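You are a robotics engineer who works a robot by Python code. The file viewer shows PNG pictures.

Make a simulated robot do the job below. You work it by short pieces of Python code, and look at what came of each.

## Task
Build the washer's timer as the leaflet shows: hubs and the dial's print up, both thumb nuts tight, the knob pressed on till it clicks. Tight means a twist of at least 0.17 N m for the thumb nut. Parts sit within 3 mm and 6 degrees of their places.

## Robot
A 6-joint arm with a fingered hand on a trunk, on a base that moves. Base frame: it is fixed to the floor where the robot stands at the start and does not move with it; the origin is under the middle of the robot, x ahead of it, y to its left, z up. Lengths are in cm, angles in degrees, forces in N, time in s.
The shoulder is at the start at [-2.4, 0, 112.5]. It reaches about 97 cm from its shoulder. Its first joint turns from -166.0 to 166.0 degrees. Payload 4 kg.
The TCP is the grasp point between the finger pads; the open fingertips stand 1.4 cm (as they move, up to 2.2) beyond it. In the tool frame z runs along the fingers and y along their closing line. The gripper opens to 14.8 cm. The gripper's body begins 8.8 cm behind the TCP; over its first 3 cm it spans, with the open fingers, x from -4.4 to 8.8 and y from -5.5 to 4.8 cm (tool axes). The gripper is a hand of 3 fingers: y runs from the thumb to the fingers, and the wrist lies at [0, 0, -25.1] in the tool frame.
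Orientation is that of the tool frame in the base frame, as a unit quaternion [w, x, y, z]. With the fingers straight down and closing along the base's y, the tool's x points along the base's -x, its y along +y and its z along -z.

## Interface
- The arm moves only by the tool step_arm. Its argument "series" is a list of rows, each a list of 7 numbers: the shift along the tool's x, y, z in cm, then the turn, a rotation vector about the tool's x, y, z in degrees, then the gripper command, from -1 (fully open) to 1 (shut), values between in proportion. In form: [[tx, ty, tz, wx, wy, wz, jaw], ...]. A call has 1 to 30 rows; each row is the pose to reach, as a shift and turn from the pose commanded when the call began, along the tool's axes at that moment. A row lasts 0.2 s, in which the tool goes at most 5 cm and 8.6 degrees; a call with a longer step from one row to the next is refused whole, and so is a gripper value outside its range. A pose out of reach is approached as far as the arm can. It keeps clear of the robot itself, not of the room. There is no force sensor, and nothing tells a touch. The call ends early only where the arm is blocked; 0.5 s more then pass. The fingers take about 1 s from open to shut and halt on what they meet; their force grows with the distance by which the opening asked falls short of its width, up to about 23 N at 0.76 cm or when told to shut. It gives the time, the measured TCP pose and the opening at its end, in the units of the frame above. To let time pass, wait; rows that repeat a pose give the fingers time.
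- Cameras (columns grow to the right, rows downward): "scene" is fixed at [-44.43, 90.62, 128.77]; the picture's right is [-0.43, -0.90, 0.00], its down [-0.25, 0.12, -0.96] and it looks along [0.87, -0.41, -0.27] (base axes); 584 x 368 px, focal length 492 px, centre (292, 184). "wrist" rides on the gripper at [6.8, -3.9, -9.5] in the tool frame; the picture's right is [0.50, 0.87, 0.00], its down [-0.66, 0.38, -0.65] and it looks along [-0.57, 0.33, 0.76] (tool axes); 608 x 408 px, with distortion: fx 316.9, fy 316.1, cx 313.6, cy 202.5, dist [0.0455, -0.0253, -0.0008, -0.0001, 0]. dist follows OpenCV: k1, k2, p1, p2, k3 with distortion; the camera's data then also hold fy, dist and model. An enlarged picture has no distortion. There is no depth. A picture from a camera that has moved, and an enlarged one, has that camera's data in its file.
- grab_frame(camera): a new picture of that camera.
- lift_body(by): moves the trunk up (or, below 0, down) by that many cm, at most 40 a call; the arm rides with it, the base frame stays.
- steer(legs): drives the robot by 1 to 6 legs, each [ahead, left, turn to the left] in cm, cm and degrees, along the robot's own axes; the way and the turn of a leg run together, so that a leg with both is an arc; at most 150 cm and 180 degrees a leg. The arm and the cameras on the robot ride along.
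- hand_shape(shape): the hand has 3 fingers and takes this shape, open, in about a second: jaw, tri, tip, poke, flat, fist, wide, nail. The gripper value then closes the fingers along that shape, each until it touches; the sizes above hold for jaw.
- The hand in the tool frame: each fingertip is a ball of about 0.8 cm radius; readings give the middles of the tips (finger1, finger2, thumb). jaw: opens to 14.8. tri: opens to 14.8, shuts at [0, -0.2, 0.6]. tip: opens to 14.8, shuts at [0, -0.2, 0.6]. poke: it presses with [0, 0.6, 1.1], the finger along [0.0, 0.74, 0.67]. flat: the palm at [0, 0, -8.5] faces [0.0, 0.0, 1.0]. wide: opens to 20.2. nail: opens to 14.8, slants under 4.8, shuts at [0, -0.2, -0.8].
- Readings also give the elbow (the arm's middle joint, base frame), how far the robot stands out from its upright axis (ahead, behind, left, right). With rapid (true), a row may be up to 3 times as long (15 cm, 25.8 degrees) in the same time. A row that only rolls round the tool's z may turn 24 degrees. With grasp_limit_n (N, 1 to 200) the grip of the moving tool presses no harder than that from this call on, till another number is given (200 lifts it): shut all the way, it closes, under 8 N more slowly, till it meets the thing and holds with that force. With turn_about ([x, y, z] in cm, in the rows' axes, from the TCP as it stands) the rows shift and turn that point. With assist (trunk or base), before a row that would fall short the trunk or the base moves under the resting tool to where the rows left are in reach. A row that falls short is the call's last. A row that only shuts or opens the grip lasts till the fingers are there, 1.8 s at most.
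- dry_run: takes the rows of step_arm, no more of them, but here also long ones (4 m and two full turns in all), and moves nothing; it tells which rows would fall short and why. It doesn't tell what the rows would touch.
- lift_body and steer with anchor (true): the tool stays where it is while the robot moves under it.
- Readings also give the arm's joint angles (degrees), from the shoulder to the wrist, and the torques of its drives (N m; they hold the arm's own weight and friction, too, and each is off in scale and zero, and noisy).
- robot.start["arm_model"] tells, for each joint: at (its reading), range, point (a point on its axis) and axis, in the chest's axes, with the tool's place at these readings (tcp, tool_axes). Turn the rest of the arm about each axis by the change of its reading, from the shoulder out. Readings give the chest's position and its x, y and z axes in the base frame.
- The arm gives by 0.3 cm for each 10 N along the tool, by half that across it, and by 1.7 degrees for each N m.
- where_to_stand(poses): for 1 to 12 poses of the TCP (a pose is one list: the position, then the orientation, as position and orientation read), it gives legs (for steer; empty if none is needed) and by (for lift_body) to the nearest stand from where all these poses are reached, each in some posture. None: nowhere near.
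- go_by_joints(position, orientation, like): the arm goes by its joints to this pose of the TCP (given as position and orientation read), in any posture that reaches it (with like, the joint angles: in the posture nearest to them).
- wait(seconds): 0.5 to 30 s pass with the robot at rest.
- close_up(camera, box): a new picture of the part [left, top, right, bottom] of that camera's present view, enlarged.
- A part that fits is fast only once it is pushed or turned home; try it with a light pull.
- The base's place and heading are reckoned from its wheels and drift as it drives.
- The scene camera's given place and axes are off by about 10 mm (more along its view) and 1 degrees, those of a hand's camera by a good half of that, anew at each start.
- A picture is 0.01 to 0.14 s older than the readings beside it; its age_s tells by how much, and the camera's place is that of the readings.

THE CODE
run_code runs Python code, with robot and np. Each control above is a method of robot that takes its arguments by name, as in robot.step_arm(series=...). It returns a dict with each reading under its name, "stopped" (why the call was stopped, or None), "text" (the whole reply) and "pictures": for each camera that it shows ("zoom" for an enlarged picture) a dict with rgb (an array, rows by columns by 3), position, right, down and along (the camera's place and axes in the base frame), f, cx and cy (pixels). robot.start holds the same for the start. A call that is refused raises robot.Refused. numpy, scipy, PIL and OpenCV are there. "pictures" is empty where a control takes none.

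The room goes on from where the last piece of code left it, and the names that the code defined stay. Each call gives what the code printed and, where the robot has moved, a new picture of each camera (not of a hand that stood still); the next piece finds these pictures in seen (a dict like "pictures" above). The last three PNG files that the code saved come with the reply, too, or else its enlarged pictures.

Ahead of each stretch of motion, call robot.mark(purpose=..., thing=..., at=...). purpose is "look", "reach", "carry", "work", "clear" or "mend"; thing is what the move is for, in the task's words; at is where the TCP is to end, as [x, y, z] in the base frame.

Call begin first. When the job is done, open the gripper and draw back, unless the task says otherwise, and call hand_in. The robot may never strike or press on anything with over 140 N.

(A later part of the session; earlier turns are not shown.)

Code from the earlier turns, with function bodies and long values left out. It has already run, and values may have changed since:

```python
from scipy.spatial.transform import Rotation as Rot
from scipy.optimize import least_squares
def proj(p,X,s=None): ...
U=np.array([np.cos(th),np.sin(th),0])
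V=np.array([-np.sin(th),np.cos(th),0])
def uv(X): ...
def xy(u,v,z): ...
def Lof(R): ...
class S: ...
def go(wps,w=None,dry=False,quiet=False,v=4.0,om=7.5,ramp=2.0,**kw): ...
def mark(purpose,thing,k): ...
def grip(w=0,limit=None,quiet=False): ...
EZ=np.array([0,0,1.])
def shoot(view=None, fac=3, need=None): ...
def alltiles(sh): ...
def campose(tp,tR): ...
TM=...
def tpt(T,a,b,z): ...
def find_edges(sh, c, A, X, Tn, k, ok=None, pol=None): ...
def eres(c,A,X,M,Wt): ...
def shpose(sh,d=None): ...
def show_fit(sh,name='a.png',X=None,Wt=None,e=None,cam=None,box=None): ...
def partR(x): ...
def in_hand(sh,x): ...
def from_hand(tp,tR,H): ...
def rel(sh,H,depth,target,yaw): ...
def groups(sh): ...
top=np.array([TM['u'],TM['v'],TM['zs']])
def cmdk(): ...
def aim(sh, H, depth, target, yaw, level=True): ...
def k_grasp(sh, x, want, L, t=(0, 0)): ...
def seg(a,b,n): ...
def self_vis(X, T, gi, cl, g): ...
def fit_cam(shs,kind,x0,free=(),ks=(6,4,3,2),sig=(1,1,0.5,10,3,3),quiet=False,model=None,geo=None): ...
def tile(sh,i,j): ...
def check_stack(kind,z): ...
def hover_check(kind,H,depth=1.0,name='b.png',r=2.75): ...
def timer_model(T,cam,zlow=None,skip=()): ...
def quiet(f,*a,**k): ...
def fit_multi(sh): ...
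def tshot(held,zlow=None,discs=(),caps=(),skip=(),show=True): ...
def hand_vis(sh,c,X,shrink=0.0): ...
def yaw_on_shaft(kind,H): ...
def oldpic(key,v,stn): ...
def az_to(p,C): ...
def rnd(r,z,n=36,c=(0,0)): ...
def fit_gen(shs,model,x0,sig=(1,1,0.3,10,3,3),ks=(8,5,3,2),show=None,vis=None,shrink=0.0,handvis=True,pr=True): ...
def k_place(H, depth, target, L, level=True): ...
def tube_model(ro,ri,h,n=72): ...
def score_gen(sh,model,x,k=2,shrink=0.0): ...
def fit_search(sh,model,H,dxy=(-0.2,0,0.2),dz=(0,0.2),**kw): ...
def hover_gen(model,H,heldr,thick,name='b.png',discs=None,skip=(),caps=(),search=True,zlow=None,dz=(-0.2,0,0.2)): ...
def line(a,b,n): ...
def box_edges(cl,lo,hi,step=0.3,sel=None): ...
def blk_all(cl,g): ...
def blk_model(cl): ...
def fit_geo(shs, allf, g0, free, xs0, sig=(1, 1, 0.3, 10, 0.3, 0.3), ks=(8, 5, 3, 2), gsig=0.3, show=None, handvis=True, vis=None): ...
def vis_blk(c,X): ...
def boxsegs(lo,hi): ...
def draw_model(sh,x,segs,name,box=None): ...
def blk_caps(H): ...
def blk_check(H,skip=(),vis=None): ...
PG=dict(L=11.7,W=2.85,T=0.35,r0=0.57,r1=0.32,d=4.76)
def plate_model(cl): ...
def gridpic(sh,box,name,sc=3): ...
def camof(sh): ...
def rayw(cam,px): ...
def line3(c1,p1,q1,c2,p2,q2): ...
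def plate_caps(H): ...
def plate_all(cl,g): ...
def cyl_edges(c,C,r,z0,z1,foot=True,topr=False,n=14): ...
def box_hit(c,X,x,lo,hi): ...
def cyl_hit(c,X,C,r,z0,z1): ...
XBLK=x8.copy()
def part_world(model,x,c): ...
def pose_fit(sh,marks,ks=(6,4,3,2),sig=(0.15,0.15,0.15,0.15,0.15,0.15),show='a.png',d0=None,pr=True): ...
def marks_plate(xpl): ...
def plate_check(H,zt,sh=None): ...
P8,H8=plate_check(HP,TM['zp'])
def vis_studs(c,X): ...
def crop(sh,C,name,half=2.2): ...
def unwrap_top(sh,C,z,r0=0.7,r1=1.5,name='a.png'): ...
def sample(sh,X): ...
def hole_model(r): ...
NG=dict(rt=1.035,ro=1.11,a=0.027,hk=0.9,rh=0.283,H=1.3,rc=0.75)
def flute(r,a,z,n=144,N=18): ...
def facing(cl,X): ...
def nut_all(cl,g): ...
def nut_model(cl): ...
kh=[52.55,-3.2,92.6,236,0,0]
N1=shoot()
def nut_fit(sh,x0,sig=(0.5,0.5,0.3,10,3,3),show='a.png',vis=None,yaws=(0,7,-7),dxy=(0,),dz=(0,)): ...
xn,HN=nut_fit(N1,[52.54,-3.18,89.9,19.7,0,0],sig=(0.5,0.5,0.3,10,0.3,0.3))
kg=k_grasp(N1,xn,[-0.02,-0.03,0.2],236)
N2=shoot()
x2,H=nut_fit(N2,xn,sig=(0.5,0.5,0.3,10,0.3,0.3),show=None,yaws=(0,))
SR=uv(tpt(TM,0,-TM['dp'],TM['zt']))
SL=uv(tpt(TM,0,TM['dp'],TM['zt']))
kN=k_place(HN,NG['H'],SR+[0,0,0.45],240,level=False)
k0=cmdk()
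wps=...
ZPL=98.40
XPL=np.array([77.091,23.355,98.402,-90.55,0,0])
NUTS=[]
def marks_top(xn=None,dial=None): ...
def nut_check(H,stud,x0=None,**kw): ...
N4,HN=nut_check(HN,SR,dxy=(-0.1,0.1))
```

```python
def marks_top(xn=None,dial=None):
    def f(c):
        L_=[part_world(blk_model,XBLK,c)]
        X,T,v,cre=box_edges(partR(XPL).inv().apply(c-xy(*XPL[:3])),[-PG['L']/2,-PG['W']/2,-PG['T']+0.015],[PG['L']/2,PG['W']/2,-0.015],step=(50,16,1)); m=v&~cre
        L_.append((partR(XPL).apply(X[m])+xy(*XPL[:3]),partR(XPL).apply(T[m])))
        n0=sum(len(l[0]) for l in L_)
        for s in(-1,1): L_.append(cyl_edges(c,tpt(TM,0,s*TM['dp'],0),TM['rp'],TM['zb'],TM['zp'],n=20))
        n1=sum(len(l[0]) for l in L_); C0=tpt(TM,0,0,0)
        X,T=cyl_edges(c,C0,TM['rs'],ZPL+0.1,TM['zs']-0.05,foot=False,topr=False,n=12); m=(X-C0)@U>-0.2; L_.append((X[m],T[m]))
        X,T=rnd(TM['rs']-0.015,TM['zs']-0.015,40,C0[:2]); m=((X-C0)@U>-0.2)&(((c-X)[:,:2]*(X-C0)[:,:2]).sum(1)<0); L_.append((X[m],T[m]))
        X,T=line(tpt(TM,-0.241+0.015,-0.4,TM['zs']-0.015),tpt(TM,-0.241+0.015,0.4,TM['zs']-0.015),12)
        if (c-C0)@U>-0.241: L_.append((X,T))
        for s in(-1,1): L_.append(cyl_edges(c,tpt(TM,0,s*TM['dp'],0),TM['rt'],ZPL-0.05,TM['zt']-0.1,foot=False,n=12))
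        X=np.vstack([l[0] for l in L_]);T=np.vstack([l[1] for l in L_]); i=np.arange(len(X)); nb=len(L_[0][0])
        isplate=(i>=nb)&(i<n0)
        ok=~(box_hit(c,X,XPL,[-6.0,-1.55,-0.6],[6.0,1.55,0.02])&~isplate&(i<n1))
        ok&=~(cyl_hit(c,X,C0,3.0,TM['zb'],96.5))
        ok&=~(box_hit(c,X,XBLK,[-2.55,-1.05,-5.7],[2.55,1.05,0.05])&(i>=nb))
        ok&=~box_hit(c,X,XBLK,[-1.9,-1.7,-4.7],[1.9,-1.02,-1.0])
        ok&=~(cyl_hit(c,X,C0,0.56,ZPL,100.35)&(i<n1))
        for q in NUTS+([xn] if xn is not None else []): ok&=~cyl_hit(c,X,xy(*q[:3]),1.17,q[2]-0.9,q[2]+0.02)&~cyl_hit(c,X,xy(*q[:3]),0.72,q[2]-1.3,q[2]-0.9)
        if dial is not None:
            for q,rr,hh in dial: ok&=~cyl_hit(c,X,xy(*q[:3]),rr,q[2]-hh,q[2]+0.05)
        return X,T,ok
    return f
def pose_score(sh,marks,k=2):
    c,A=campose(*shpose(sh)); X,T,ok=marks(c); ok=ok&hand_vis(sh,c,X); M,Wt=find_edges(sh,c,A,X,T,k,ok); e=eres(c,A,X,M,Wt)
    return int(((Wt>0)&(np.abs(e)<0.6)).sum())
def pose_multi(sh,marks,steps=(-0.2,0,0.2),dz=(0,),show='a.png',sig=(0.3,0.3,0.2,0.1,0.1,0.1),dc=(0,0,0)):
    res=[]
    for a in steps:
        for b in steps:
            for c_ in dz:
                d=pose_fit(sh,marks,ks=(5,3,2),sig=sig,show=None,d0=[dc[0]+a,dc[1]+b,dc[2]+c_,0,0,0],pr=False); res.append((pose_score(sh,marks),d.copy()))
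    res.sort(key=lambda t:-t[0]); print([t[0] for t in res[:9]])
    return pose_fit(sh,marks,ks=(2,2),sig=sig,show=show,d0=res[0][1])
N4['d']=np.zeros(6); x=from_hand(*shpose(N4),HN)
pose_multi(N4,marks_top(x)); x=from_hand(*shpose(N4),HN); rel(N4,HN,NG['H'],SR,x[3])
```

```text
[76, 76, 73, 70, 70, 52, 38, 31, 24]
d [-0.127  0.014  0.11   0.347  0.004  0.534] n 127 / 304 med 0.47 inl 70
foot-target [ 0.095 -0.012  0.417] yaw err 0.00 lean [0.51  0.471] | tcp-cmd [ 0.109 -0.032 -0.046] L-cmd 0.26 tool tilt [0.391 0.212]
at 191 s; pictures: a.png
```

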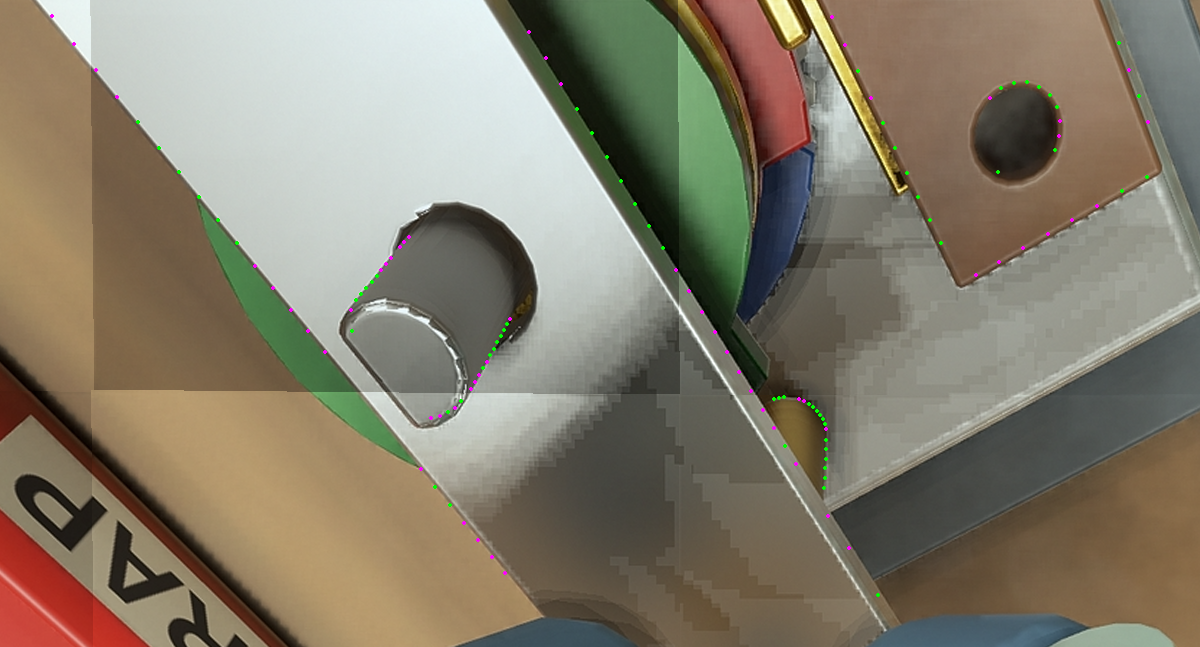

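```python
def overlay_pts(sh,X,name,C,half):
    cam=camof(sh); q=proj(cam,xy(*C)[None])[0]; s=316*half/np.linalg.norm(xy(*C)-cam['position'])
    box=[max(0,q[0]-s),max(0,q[1]-s),min(608,q[0]+s),min(408,q[1]+s)]
    show_fit(sh,name,X,np.ones(len(X)),np.zeros(len(X)),campose(*shpose(sh)),box)
c,A=campose(*shpose(N4))
X=np.vstack([cyl_edges(c,xy(*SR),0.24,97.89,99.3,n=14)[0],rnd(0.35,ZPL,24,xy(*SR)[:2])[0]])
overlay_pts(N4,X,'a.png',[SR[0],SR[1],98.5],1.0)
X=marks_top(None)(c)[0]; overlay_pts(N4,X,'b.png',[top[0],top[1],99.3],1.6)
print(shpose(N4,np.zeros(6))[0], N4['pose'][0], [ (k,np.round(t['position'],2)) for k,t in list(N4['tiles'].items())[:5]], N4['view']['position'])
```

```text
[ 67.129  48.783 101.015] [ 67.129  48.783 101.015] [((0, 0), array([ 68.37,  56.53, 110.52])), ((0, 1), array([ 68.37,  56.53, 110.52])), ((0, 2), array([ 68.37,  56.53, 110.52])), ((0, 3), array([ 68.37,  56.53, 110.52])), ((1, 0), array([ 68.37,  56.53, 110.52]))] [ 68.37  56.53 110.52]
at 191 s; pictures: a.png, b.png
```

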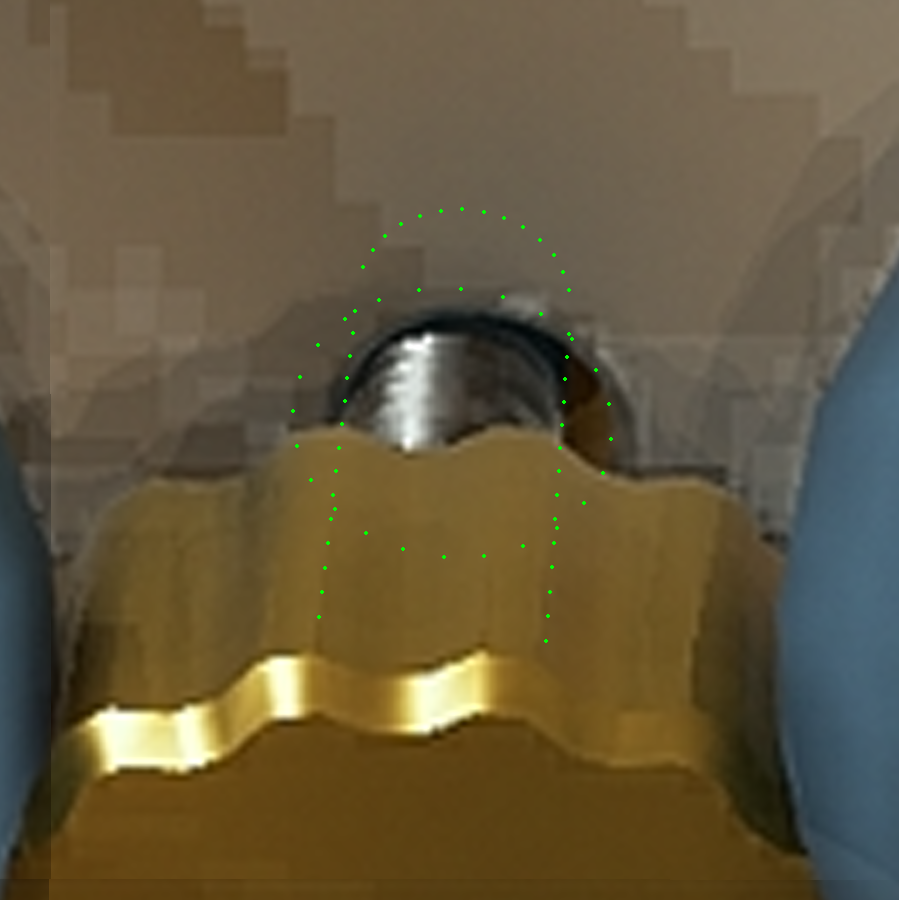

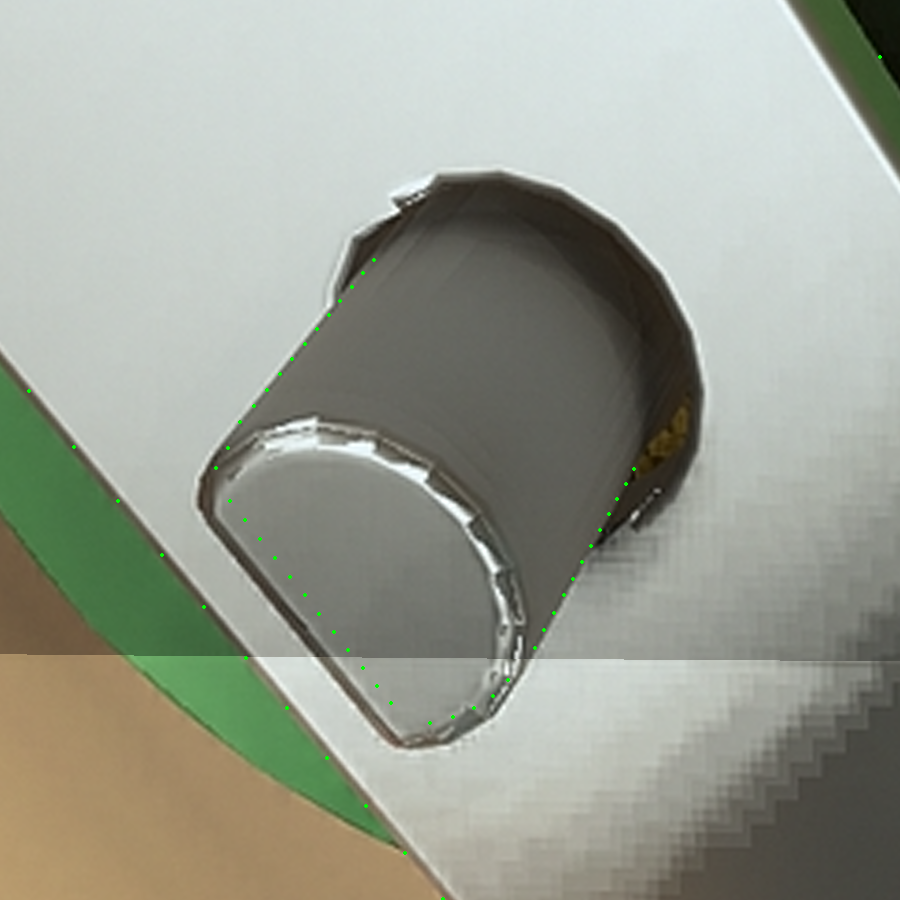

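```python
def rob(e,s): return e/np.sqrt(np.sqrt(1+(e/s)**2))/np.sqrt(0.5*(1+1/np.sqrt(1+(e/s)**2)))
def cauchy(e,s): return np.sign(e)*s*np.sqrt(np.log1p((e/s)**2))
def scene_pts(c,xn=None,extra=None,xpl=None,xbl=None):
    # group 0: fixed parts, 1: plate, 2: block
    xpl=XPL if xpl is None else xpl; xbl=XBLK if xbl is None else xbl
    C0=tpt(TM,0,0,0); L_=[];G=[];low=[]
    def add(XT,g,lo=False): L_.append(XT); G.append(np.full(len(XT[0]),g)); low.append(np.full(len(XT[0]),lo))
    add(part_world(blk_model,xbl,c),2,True)
    cl=partR(xpl).inv().apply(c-xy(*xpl[:3]))
    X,T,v,cre=box_edges(cl,[-PG['L']/2,-PG['W']/2,-PG['T']+0.015],[PG['L']/2,PG['W']/2,-0.015],step=(50,16,1)); m=v&~cre
    add((partR(xpl).apply(X[m])+xy(*xpl[:3]),partR(xpl).apply(T[m])),1)
    for s in(-1,1): add(cyl_edges(c,tpt(TM,0,s*TM['dp'],0),TM['rp'],TM['zb'],TM['zp'],n=20),0,True)
    n1=sum(len(l[0]) for l in L_)
    X,T=cyl_edges(c,C0,TM['rs'],ZPL+0.2,TM['zs']-0.05,foot=False,n=16); m=(X-C0)@U>-0.2; add((X[m],T[m]),0)
    X,T=rnd(TM['rs']-0.015,TM['zs']-0.015,56,C0[:2]); m=((X-C0)@U>-0.2)&(((c-X)[:,:2]*(X-C0)[:,:2]).sum(1)<0); add((X[m],T[m]),0)
    if (c-C0)@U>-0.241: add(line(tpt(TM,-0.226,-0.4,TM['zs']-0.015),tpt(TM,-0.226,0.4,TM['zs']-0.015),16),0)
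    for s in(-1,1): add(cyl_edges(c,tpt(TM,0,s*TM['dp'],0),TM['rt'],ZPL-0.05,TM['zt']-0.1,foot=False,n=14),0)
    n2=sum(len(l[0]) for l in L_)
    for XT in BASEL(c): add(XT,0,True)
    X=np.vstack([l[0] for l in L_]);T=np.vstack([l[1] for l in L_]); G=np.concatenate(G); low=np.concatenate(low); i=np.arange(len(X))
    ok=~(box_hit(c,X,xpl,[-6.0,-1.55,-0.6],[6.0,1.55,0.02])&low)
    ok&=~(cyl_hit(c,X,C0,3.0,TM['zb'],96.5))
    ok&=~(box_hit(c,X,xbl,[-2.55,-1.05,-5.7],[2.55,1.05,0.05])&(G!=2))
    ok&=~box_hit(c,X,xbl,[-1.9,-1.7,-4.7],[1.9,-1.02,-1.0])
    ok&=~(cyl_hit(c,X,C0,0.56,ZPL,100.35)&((i<n1)|(i>=n2)))
    for s in(-1,1): ok&=~(cyl_hit(c,X,tpt(TM,0,s*TM['dp'],0),0.62,TM['zb'],97.9)&(i>=n2))
    for q in NUTS+([xn] if xn is not None else []): ok&=~cyl_hit(c,X,xy(*q[:3]),1.15,q[2]-0.9,q[2]+0.02)&~cyl_hit(c,X,xy(*q[:3]),0.7,q[2]-1.3,q[2]-0.9)
    for q,rr,hh in (extra or []): ok&=~cyl_hit(c,X,xy(*q[:3]),rr,q[2]-hh,q[2]+0.05)
    return X,T,ok,G
BASEL=lambda c: []
def scene_fit(sh,xn=None,extra=None,d0=(0,0,0),ks=(5,3,2),show=None,pr=False):
    y=np.r_[d0,np.zeros(9)]; sg=np.r_[0.25,0.25,0.15,0.04,0.04,0.06,0.03,0.03,0.4,0.03,0.03,0.6]
    def mv(X,G,y):
        X=X.copy()
        for g,x,p in[(1,XPL,y[6:9]),(2,XBLK,y[9:12])]:
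            m=G==g; C=xy(*x[:3]); X[m]=Rot.from_rotvec([0,0,np.radians(p[2])]).apply(X[m]-C)+C+p[0]*U+p[1]*V
        return X
    for k in ks:
        c,A=campose(*shpose(sh,y[:6])); X,T,ok,G=scene_pts(c,xn,extra); ok=ok&hand_vis(sh,c,X,0.1)
        M,Wt=find_edges(sh,c,A,mv(X,G,y),T,k,ok)
        y=least_squares(lambda y:np.r_[cauchy(eres(*campose(*shpose(sh,y[:6])),mv(X,G,y),M,Wt),max(0.5,k/3)),y/sg],y).x
    c,A=campose(*shpose(sh,y[:6])); e=eres(c,A,mv(X,G,y),M,Wt); good=(Wt>0)&(np.abs(e)<0.6)
    if pr: print('d',np.round(y[:6],3),'plate',np.round(y[6:9],3),'block',np.round(y[9:],3),'inl',good.sum(),'/',(Wt>0).sum(),'fixed',(good&(G==0)).sum(),'/',((Wt>0)&(G==0)).sum())
    if show: sh['d']=y[:6]; show_fit(sh,show,mv(X,G,y),Wt,e,(c,A))
    return y,good.sum()+(good&(G==0)).sum()
def scene_multi(sh,xn=None,extra=None,show='a.png',steps=(-0.15,0,0.15),dz=(-0.1,0.1)):
    res=[scene_fit(sh,xn,extra,(a,b,c_)) for a in steps for b in steps for c_ in dz]; res.sort(key=lambda t:-t[1]); print([int(t[1]) for t in res[:9]])
    y,_=scene_fit(sh,xn,extra,res[0][0][:3],ks=(4,3,2,2),show=show,pr=True); sh['d']=y[:6]; return y
y=scene_multi(N4,x); x=from_hand(*shpose(N4),HN); rel(N4,HN,NG['H'],SR,x[3])
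c,A=campose(*shpose(N4)); overlay_pts(N4,scene_pts(c)[0],'b.png',[top[0],top[1],99.3],1.6)
```

```text
[161, 157, 153, 152, 146, 140, 137, 135, 125]
d [-0.118  0.119  0.118 -0.015  0.009 -0.01 ] plate [-0.018  0.    -0.092] block [ 0.03  -0.002 -0.231] inl 83 / 113 fixed 46 / 61
foot-target [0.138 0.075 0.425] yaw err 0.00 lean [0.649 0.802] | tcp-cmd [ 0.155  0.063 -0.038] L-cmd -0.28 tool tilt [ 0.258 -0.127]
at 191 s; pictures: a.png, b.png
```

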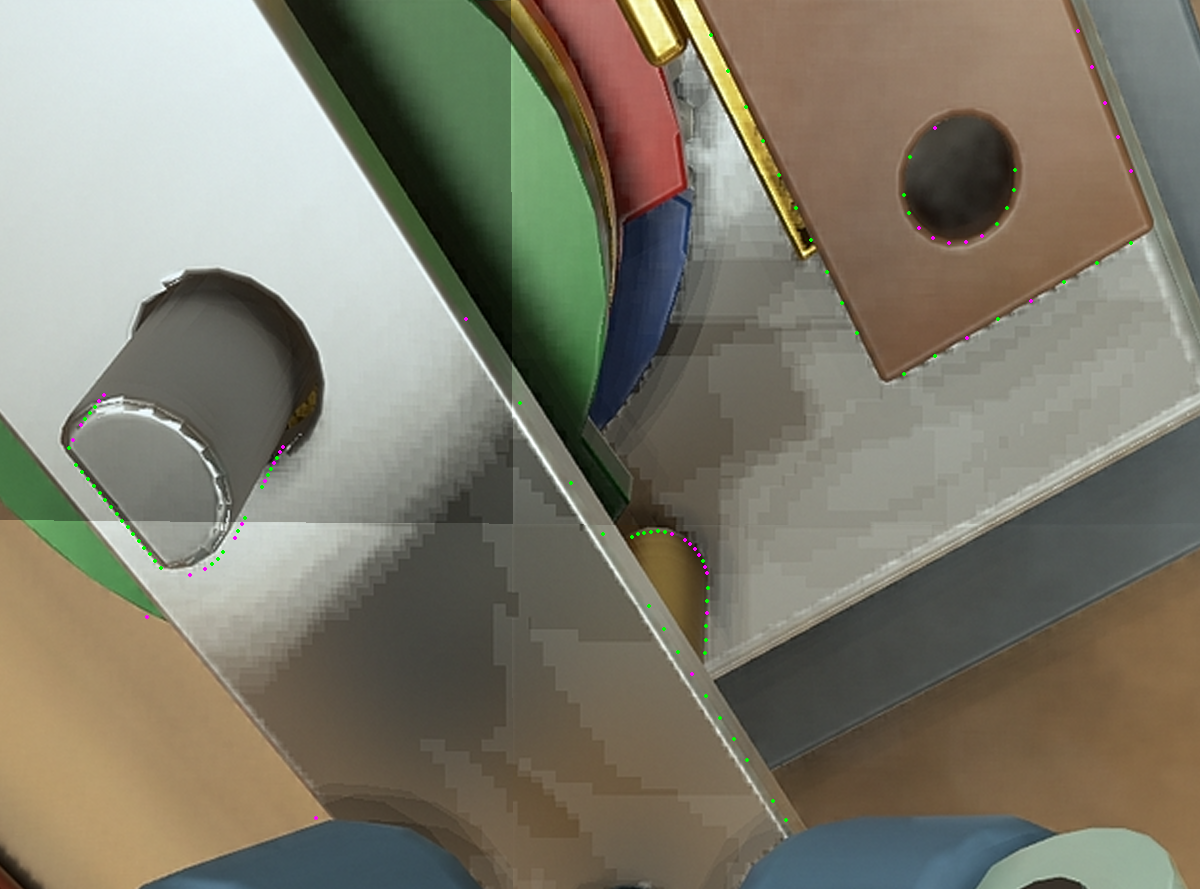

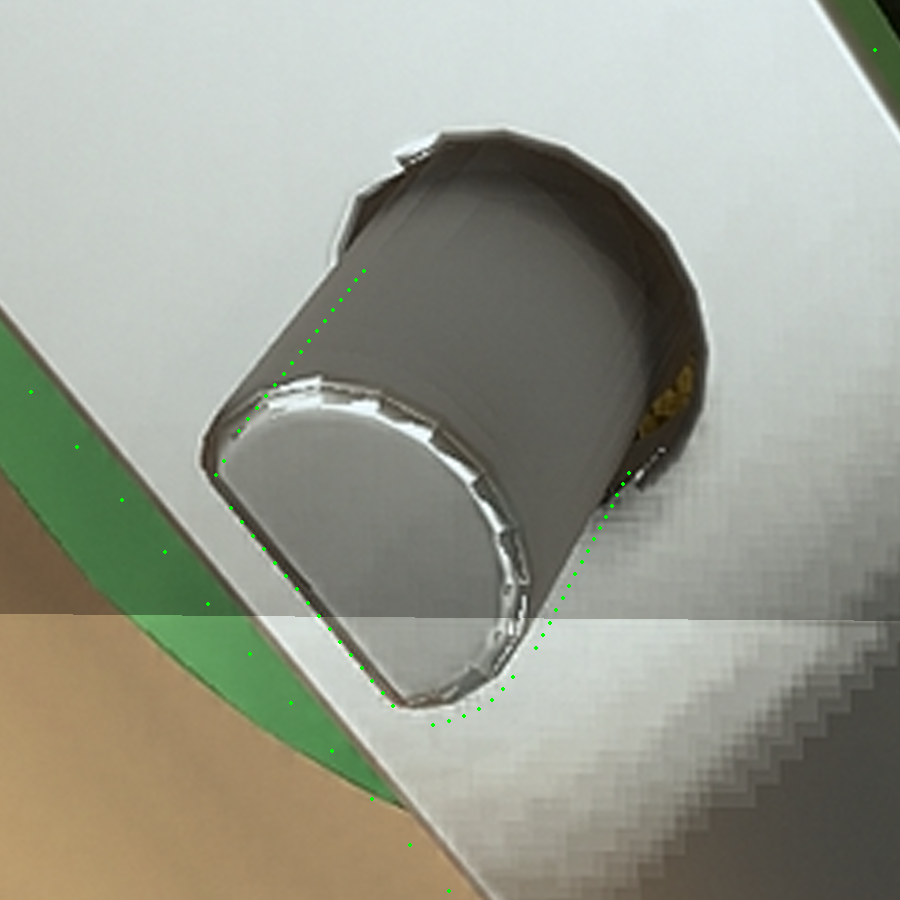

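```python
ROTSIG=[0.25,0.25,0.25]
def scene_fit(sh,xn=None,extra=None,d0=(0,0,0),ks=(6,4,3,2),show=None,pr=False):
    y=np.zeros(12); y[:len(d0)]=d0; sg=np.r_[0.25,0.25,0.15,ROTSIG,0.03,0.03,0.4,0.03,0.03,0.6]
    def mv(X,G,y):
        X=X.copy()
        for g,x,p in[(1,XPL,y[6:9]),(2,XBLK,y[9:12])]:
            m=G==g; C=xy(*x[:3]); X[m]=Rot.from_rotvec([0,0,np.radians(p[2])]).apply(X[m]-C)+C+p[0]*U+p[1]*V
        return X
    c,A=campose(*shpose(sh,y[:6])); X,T,ok,G=scene_pts(c,xn,extra); ok=ok&hand_vis(sh,c,X,0.2); X,T,G=X[ok],T[ok],G[ok]
    for k in ks:
        c,A=campose(*shpose(sh,y[:6]))
        M,Wt=find_edges(sh,c,A,mv(X,G,y),T,k,np.ones(len(X),bool))
        y=least_squares(lambda y:np.r_[cauchy(eres(*campose(*shpose(sh,y[:6])),mv(X,G,y),M,Wt),max(0.5,k/2)),y/sg],y).x
    c,A=campose(*shpose(sh,y[:6])); e=eres(c,A,mv(X,G,y),M,Wt); good=(Wt>0)&(np.abs(e)<0.6)
    if pr: print('d',np.round(y[:6],3),'plate',np.round(y[6:9],3),'block',np.round(y[9:],3),'inl',good.sum(),'/',(Wt>0).sum(),'fixed',(good&(G==0)).sum(),'/',((Wt>0)&(G==0)).sum())
    if show: sh['d']=y[:6]; show_fit(sh,show,mv(X,G,y),Wt,e,(c,A))
    return y,good.sum()+(good&(G==0)).sum()
def scene_multi(sh,xn=None,extra=None,show='a.png',steps=(-0.12,0,0.12),dz=(-0.15,0,0.15),dc=(0,0,0,0,0,0)):
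    res=[scene_fit(sh,xn,extra,np.array(dc)+[a,b,c_,0,0,0]) for a in steps for b in steps for c_ in dz]; res.sort(key=lambda t:-t[1]); print([int(t[1]) for t in res[:9]])
    y,_=scene_fit(sh,xn,extra,res[0][0],ks=(4,3,2,2),show=show,pr=True); sh['d']=y[:6]; return y
y=scene_multi(N4,x,dc=(-0.1,0.05,0,0,0,0)); x=from_hand(*shpose(N4),HN); rel(N4,HN,NG['H'],SR,x[3])
c,A=campose(*shpose(N4)); overlay_pts(N4,scene_pts(c)[0],'b.png',[top[0],top[1],99.3],1.6)
X=np.vstack([cyl_edges(c,xy(*SR),0.24,97.89,99.3,n=14)[0],rnd(0.35,ZPL,24,xy(*SR)[:2])[0]]); overlay_pts(N4,X,'c.png',[SR[0],SR[1],98.5],1.0)
```

```text
[196, 187, 184, 173, 172, 170, 162, 161, 160]
d [-0.169  0.008 -0.073 -0.019 -0.184  0.127] plate [-0.108  0.001  0.048] block [-0.036 -0.027 -0.27 ] inl 122 / 143 fixed 63 / 75
foot-target [ 0.055 -0.013  0.234] yaw err 0.00 lean [0.468 0.876] | tcp-cmd [ 0.067 -0.023 -0.229] L-cmd -0.15 tool tilt [ 0.437 -0.198]
at 191 s; pictures: a.png, b.png, c.png
```

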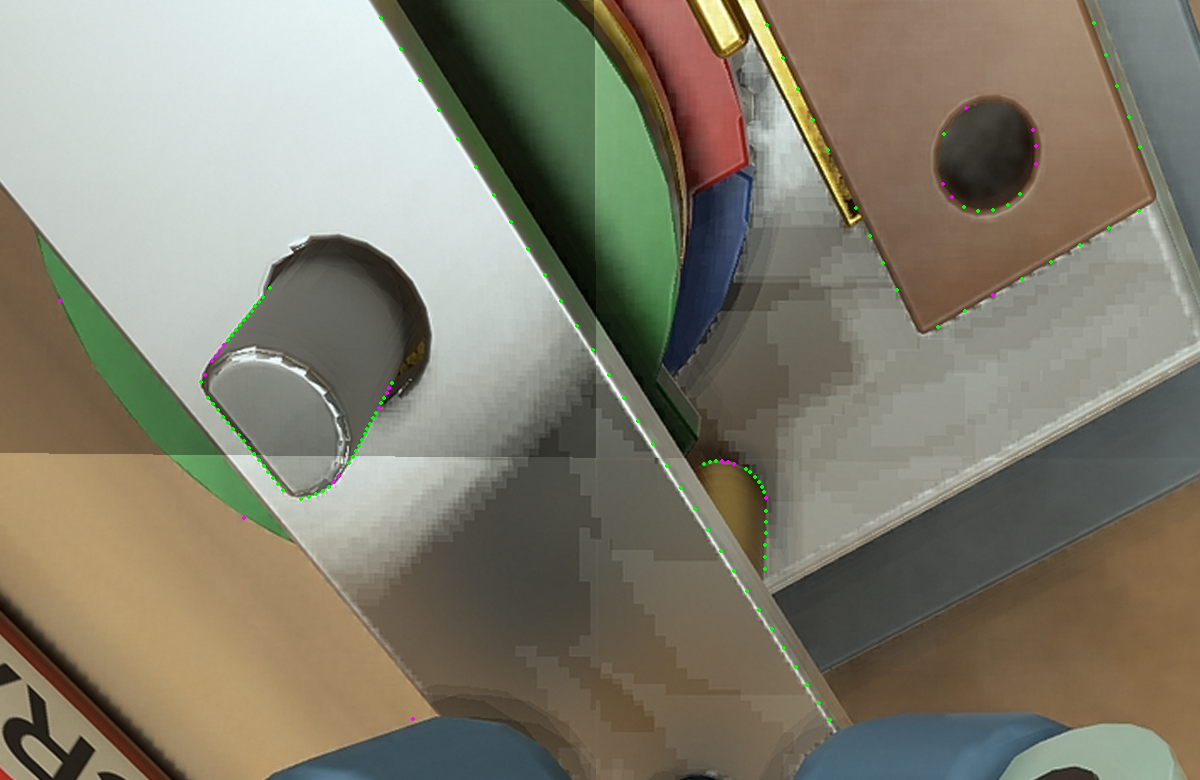

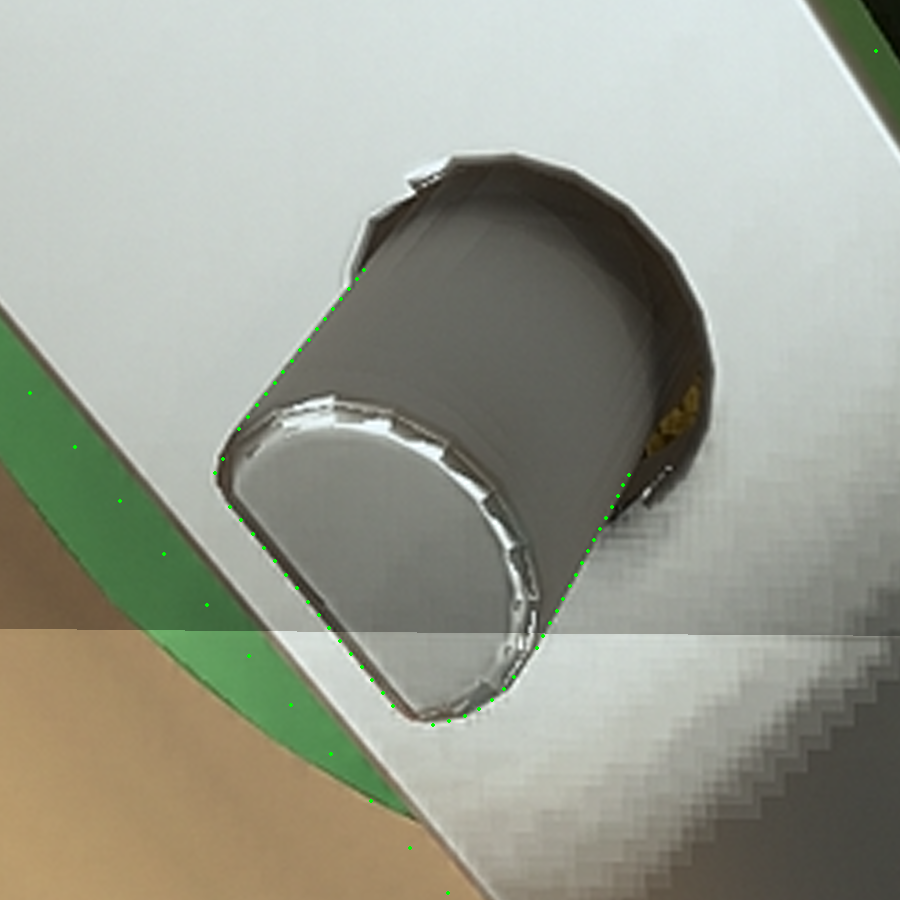

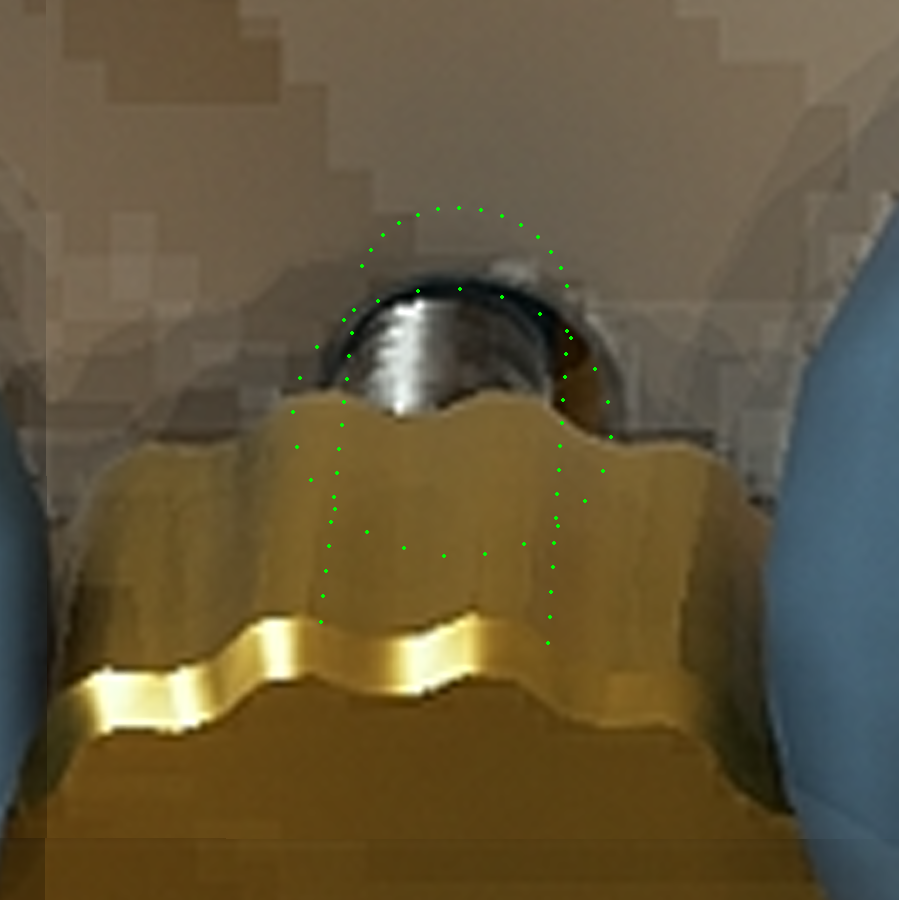

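```python
res=[]
for du in(-0.05,0.03,0.1):
    for dv in(-0.05,0.05):
        for yw in(-91.0,-90.4,-89.8):
            x_=fit_gen(P8,plate_model,[top[0]+du,top[1]+dv,98.39,yw,0,0],sig=(0.3,0.3,0.03,2,0.1,0.1),ks=(4,3,2),vis=vis_studs,pr=False); res.append((score_gen(P8,plate_model,x_)[0],x_))
res.sort(key=lambda t:-t[0]); print([(round(float(t[0]),2),np.round(t[1][:4],2)) for t in res[:4]])
XPL=fit_gen(P8,plate_model,res[0][1],sig=(0.3,0.3,0.03,2,0.1,0.1),ks=(3,2),vis=vis_studs,show='c.png'); XPL[4:]=0
y=scene_multi(N4,x,dc=(-0.12,0.03,0,0,0,0),steps=(-0.08,0,0.08),dz=(-0.1,0,0.1)); x=from_hand(*shpose(N4),HN); rel(N4,HN,NG['H'],SR,x[3])
c,A=campose(*shpose(N4))
X=np.vstack([cyl_edges(c,xy(*SR),0.24,97.89,99.3,n=14)[0],rnd(0.35,ZPL,24,(xy(*XPL[:3])+partR(XPL).apply([4.76,0,0]))[:2])[0]]); overlay_pts(N4,X,'b.png',[SR[0],SR[1],98.5],1.0)
```

```text
[(0.71, array([ 77.17,  23.36,  98.36, -90.54])), (0.61, array([ 77.17,  23.5 ,  98.26, -90.51])), (0.59, array([ 77.17,  23.48,  98.28, -90.45])), (0.56, array([ 77.17,  23.37,  98.34, -90.52]))]
x [ 77.173  23.364  98.361 -90.531   0.02    0.123] sd [0.002 0.005 0.008 0.038 0.103 0.069] n 144 / 174 med|e| 0.32
[179, 177, 177, 176, 176, 175, 175, 171, 167]
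d [-0.085  0.085  0.113 -0.028  0.261  0.147] plate [-0.007  0.     0.008] block [ 0.024 -0.019  0.165] inl 129 / 159 fixed 60 / 68
foot-target [0.151 0.033 0.42 ] yaw err 0.00 lean [0.887 0.726] | tcp-cmd [ 0.173  0.02  -0.043] L-cmd -0.13 tool tilt [ 0.018 -0.049]
at 191 s; pictures: c.png, a.png, b.png
```

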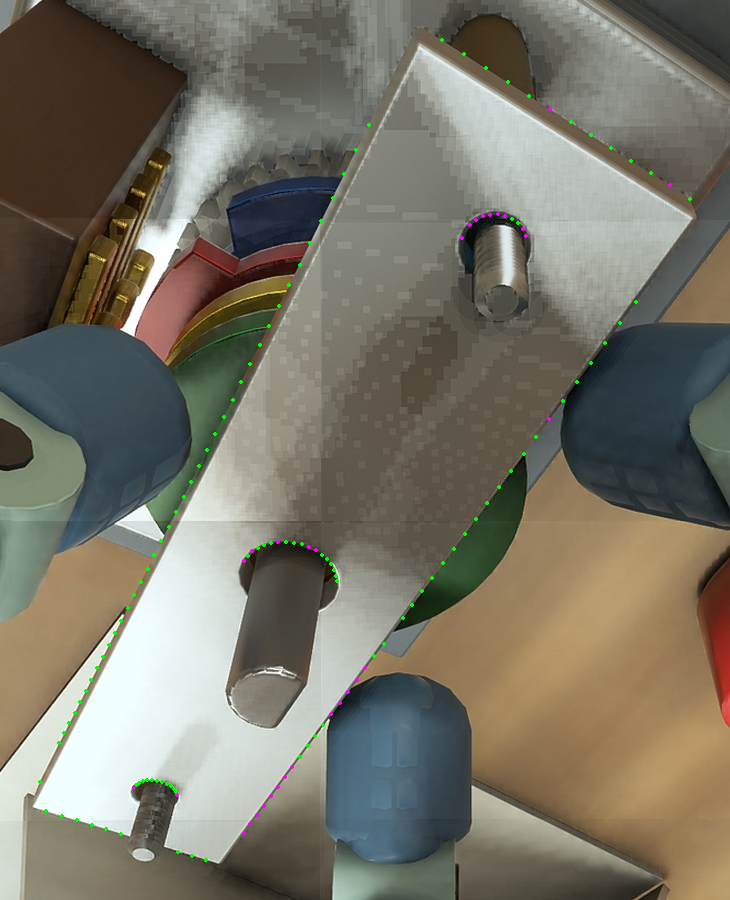

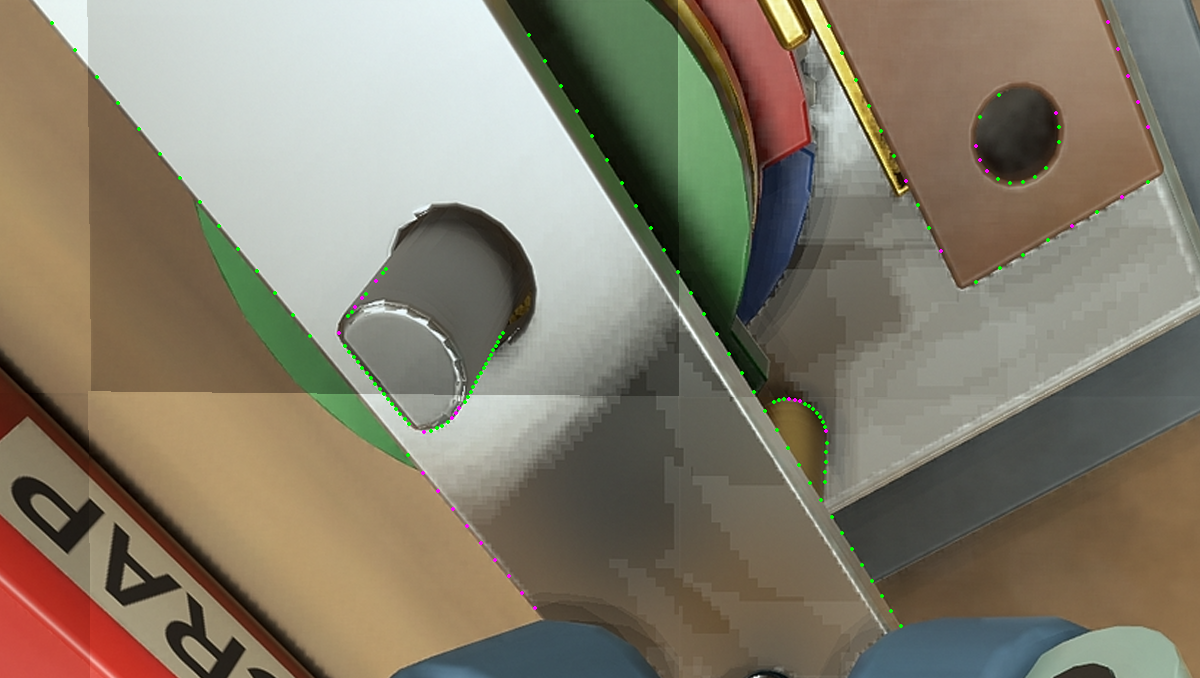

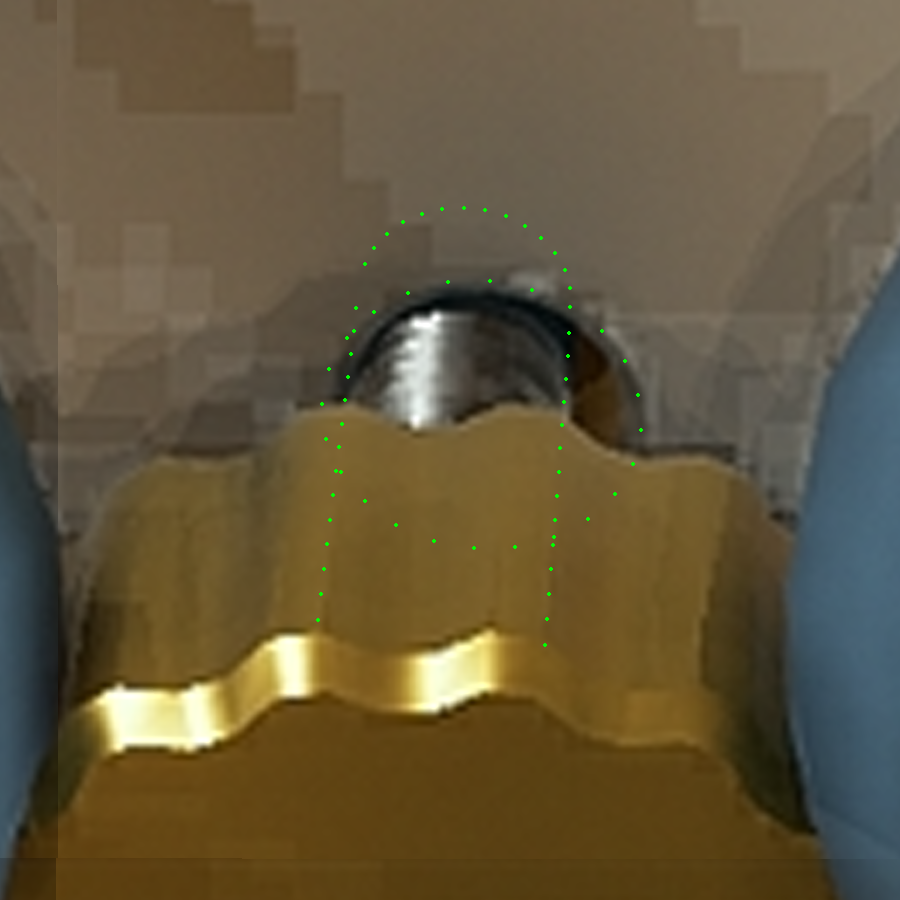

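```python
ZPL=98.38; XPL[2]=ZPL
k=aim(N4,HN,NG['H'],SR+[0,0,0.1],x[3],level=False); print(k,cmdk())
r=go([k],v=0.2,om=2.0)
def nut_check(H,stud,x0=None,dc=None,**kw):
    sh=shoot(); alltiles(sh); sh['d']=np.zeros(6)
    x,H2=nut_fit(sh,from_hand(*shpose(sh),H) if x0 is None else x0,show='b.png',**kw)
    d0=np.r_[(S.p-shpose(sh)[0])*0.5,0,0,0]
    scene_multi(sh,x,dc=d0 if dc is None else d0+dc,steps=(-0.1,0,0.1),dz=(-0.08,0.08))
    x=from_hand(*shpose(sh),H2); rel(sh,H2,NG['H'],stud,x[3]); print('nut top z %.3f  above plate %.3f  yaw %.1f'%(x[2],x[2]-NG['H']-ZPL,x[3]%20))
    return sh,H2
N5,HN=nut_check(HN,SR)
c,A=campose(*shpose(N5)); X=np.vstack([cyl_edges(c,xy(*SR),0.24,97.89,99.3,n=14)[0],rnd(0.35,ZPL,24,(xy(*XPL[:3])+partR(XPL).apply([4.76,0,0]))[:2])[0]]); overlay_pts(N5,X,'c.png',[SR[0],SR[1],98.5],1.0)
```

```text
[ 76.907  18.565 100.852 239.998   0.     -0.   ] [ 77.058  18.598 101.172 240.      0.      0.   ]
t 191.9 uvz [ 76.994  18.57  100.95 ] L 239.85 tilt [ 0.123 -0.105] err [0.088 0.005 0.098] w 1.98 stop None
  tips [[1.36, 0.81, 0.58], [-1.46, 0.95, 0.43], [0.01, -1.67, 0.61]] j [119.8, 25.8, 0.0, 109.0, 8.6, 49.5, -155.7] tq [2.07, -16.86, -0.93, -5.88, 0.12, 0.01, -0.12] trunk [-27.5, 4.2]
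[0.78, 0.77, 0.76]
x [ 76.925  18.382 100.805  29.738   0.799   0.535] sd [0.008 0.011 0.018 0.341 0.314 0.282] n 192 / 229 med|e| 0.29
in hand [ 0.028 -0.045  0.049] axis [ 1.1  -0.04] yaw-L 9.9
[186, 172, 164, 156, 155, 146, 141, 138, 135]
d [-0.078  0.158  0.06   0.11   0.229  0.185] plate [-0.003  0.     0.111] block [ 0.013 -0.024  0.295] inl 107 / 157 fixed 54 / 71
foot-target [-0.176 -0.07   0.208] yaw err 0.00 lean [0.973 0.354] | tcp-cmd [-0.001 -0.06   0.063] L-cmd -0.02 tool tilt [-0.035  0.232]
nut top z 100.866  above plate 1.186  yaw 9.9
at 192 s; pictures: scene, wrist, b.png, a.png, c.png
```

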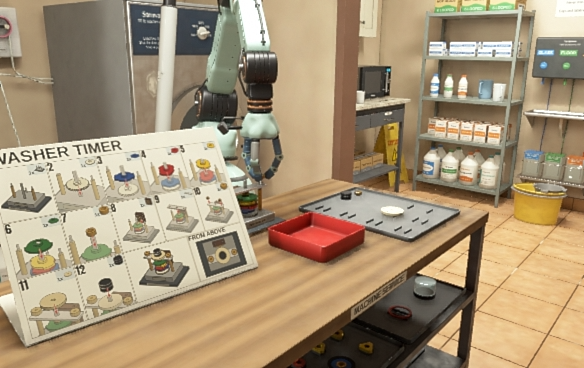

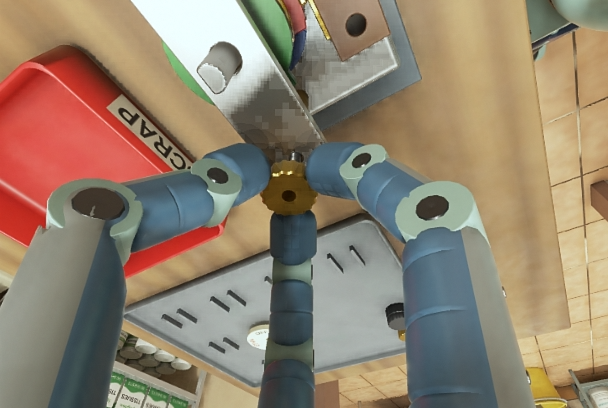

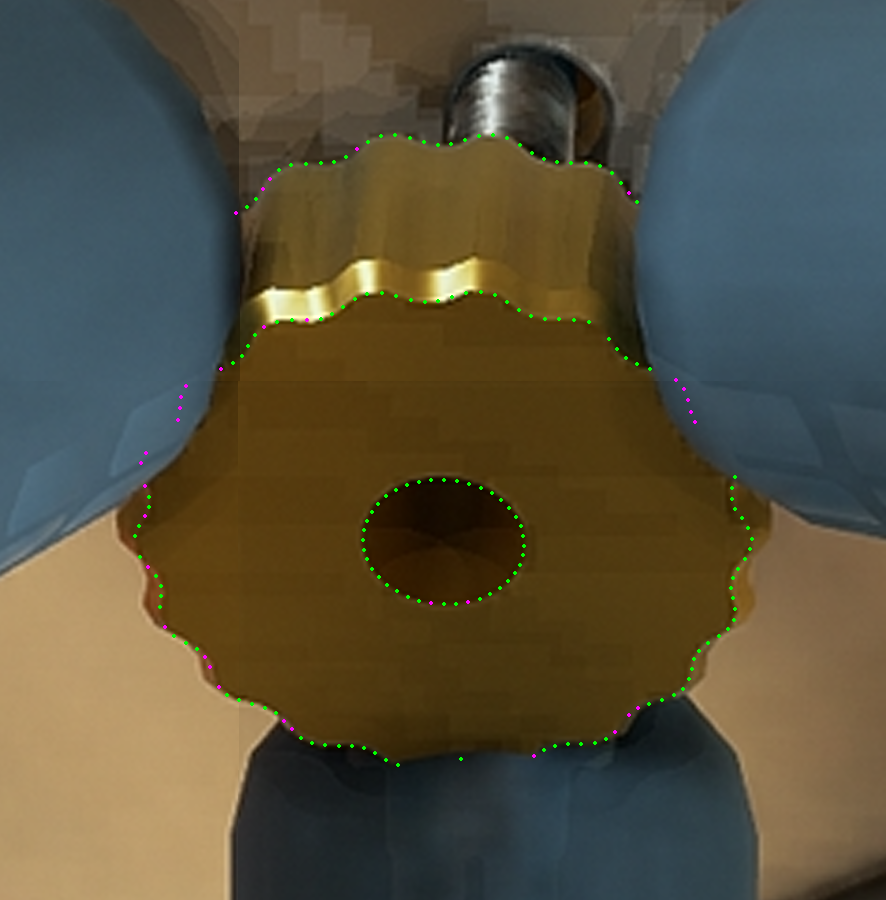

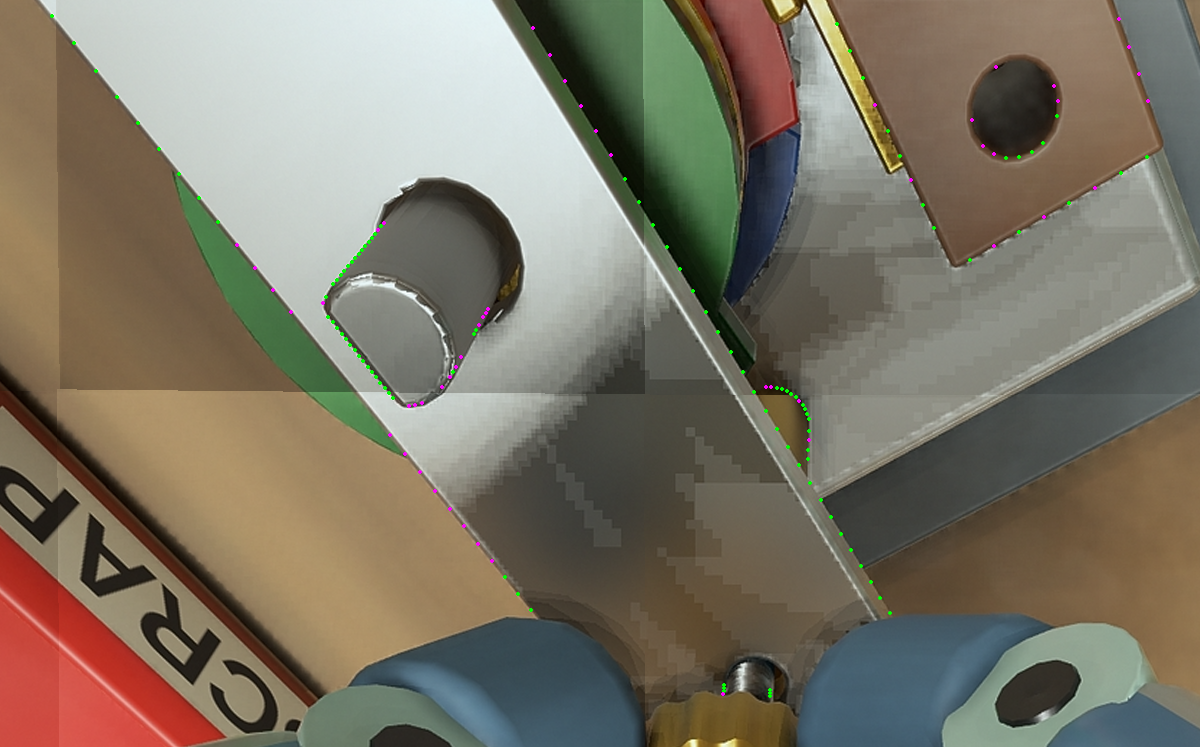

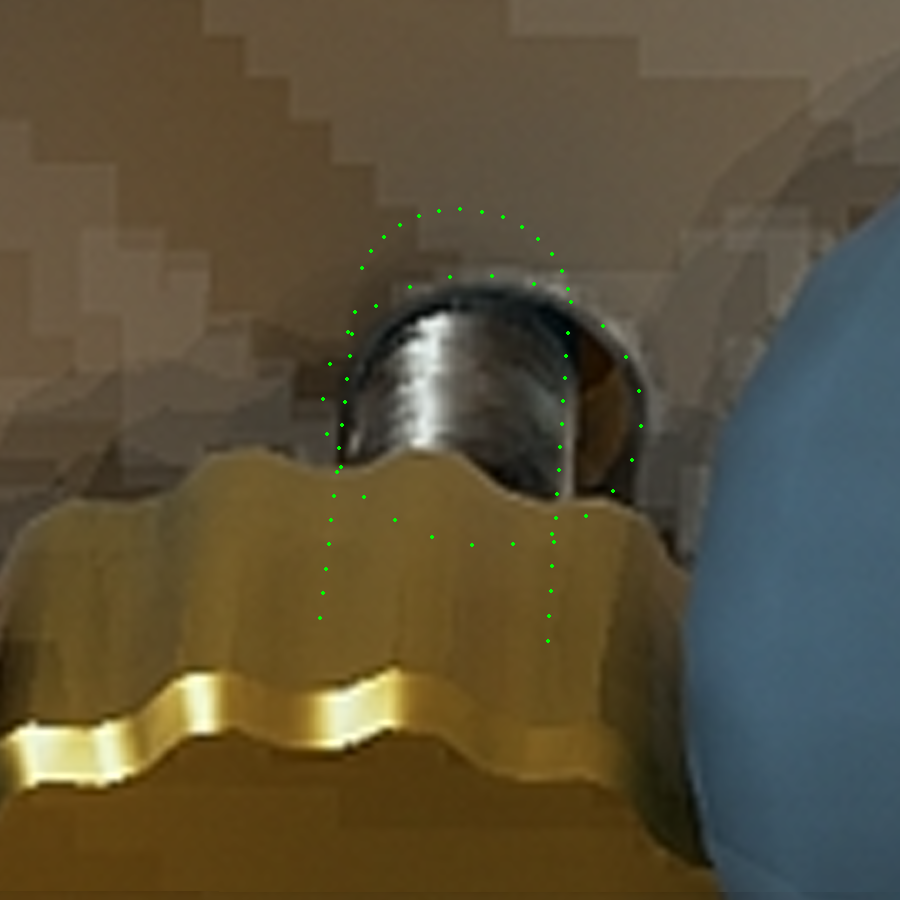

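```python
k0=cmdk(); k=k0+[0.16,0.06,-0.32,0,0,0]; km=k0+[0.16,0.06,-0.04,0,0,0]
r=go([km,k],v=0.15,om=2.0)
N6,HN=nut_check(HN,SR)
c,A=campose(*shpose(N6)); overlay_pts(N6,np.vstack([cyl_edges(c,xy(*SR),0.24,97.89,99.3,n=14)[0]]),'c.png',[SR[0],SR[1],98.5],1.0)
```

```text
t 193.4 uvz [ 77.286  18.577 100.54 ] L 239.85 tilt [ 0.123 -0.105] err [ 0.219 -0.048  0.008] w 1.97 stop None
  tips [[1.36, 0.81, 0.58], [-1.52, 0.78, 0.49], [0.01, -1.67, 0.61]] j [120.0, 25.9, 0.0, 109.4, 8.7, 48.9, -156.0] tq [1.66, -17.14, -0.9, -5.63, 0.07, -0.02, -0.07] trunk [-27.5, 4.2]
[0.78, 0.78, 0.5]
x [ 77.01   18.545 100.486  27.932  -0.37    1.259] sd [0.008 0.011 0.018 0.332 0.307 0.278] n 197 / 229 med|e| 0.30
in hand [ 0.004 -0.062  0.066] axis [ 0.41 -1.2 ] yaw-L 8.1
[181, 180, 170, 168, 166, 155, 148, 146, 144]
d [ 0.115  0.187  0.038 -0.329  0.864 -0.038] plate [ 0.101 -0.001 -0.172] block [ 0.105 -0.005  0.202] inl 129 / 158 fixed 60 / 67
foot-target [ 0.108  0.03  -0.133] yaw err 0.00 lean [0.555 1.259] | tcp-cmd [ 0.145 -0.002  0.058] L-cmd -0.25 tool tilt [-0.792 -0.011]
nut top z 100.525  above plate 0.845  yaw 7.9
at 193 s; pictures: scene, wrist, b.png, a.png, c.png
```

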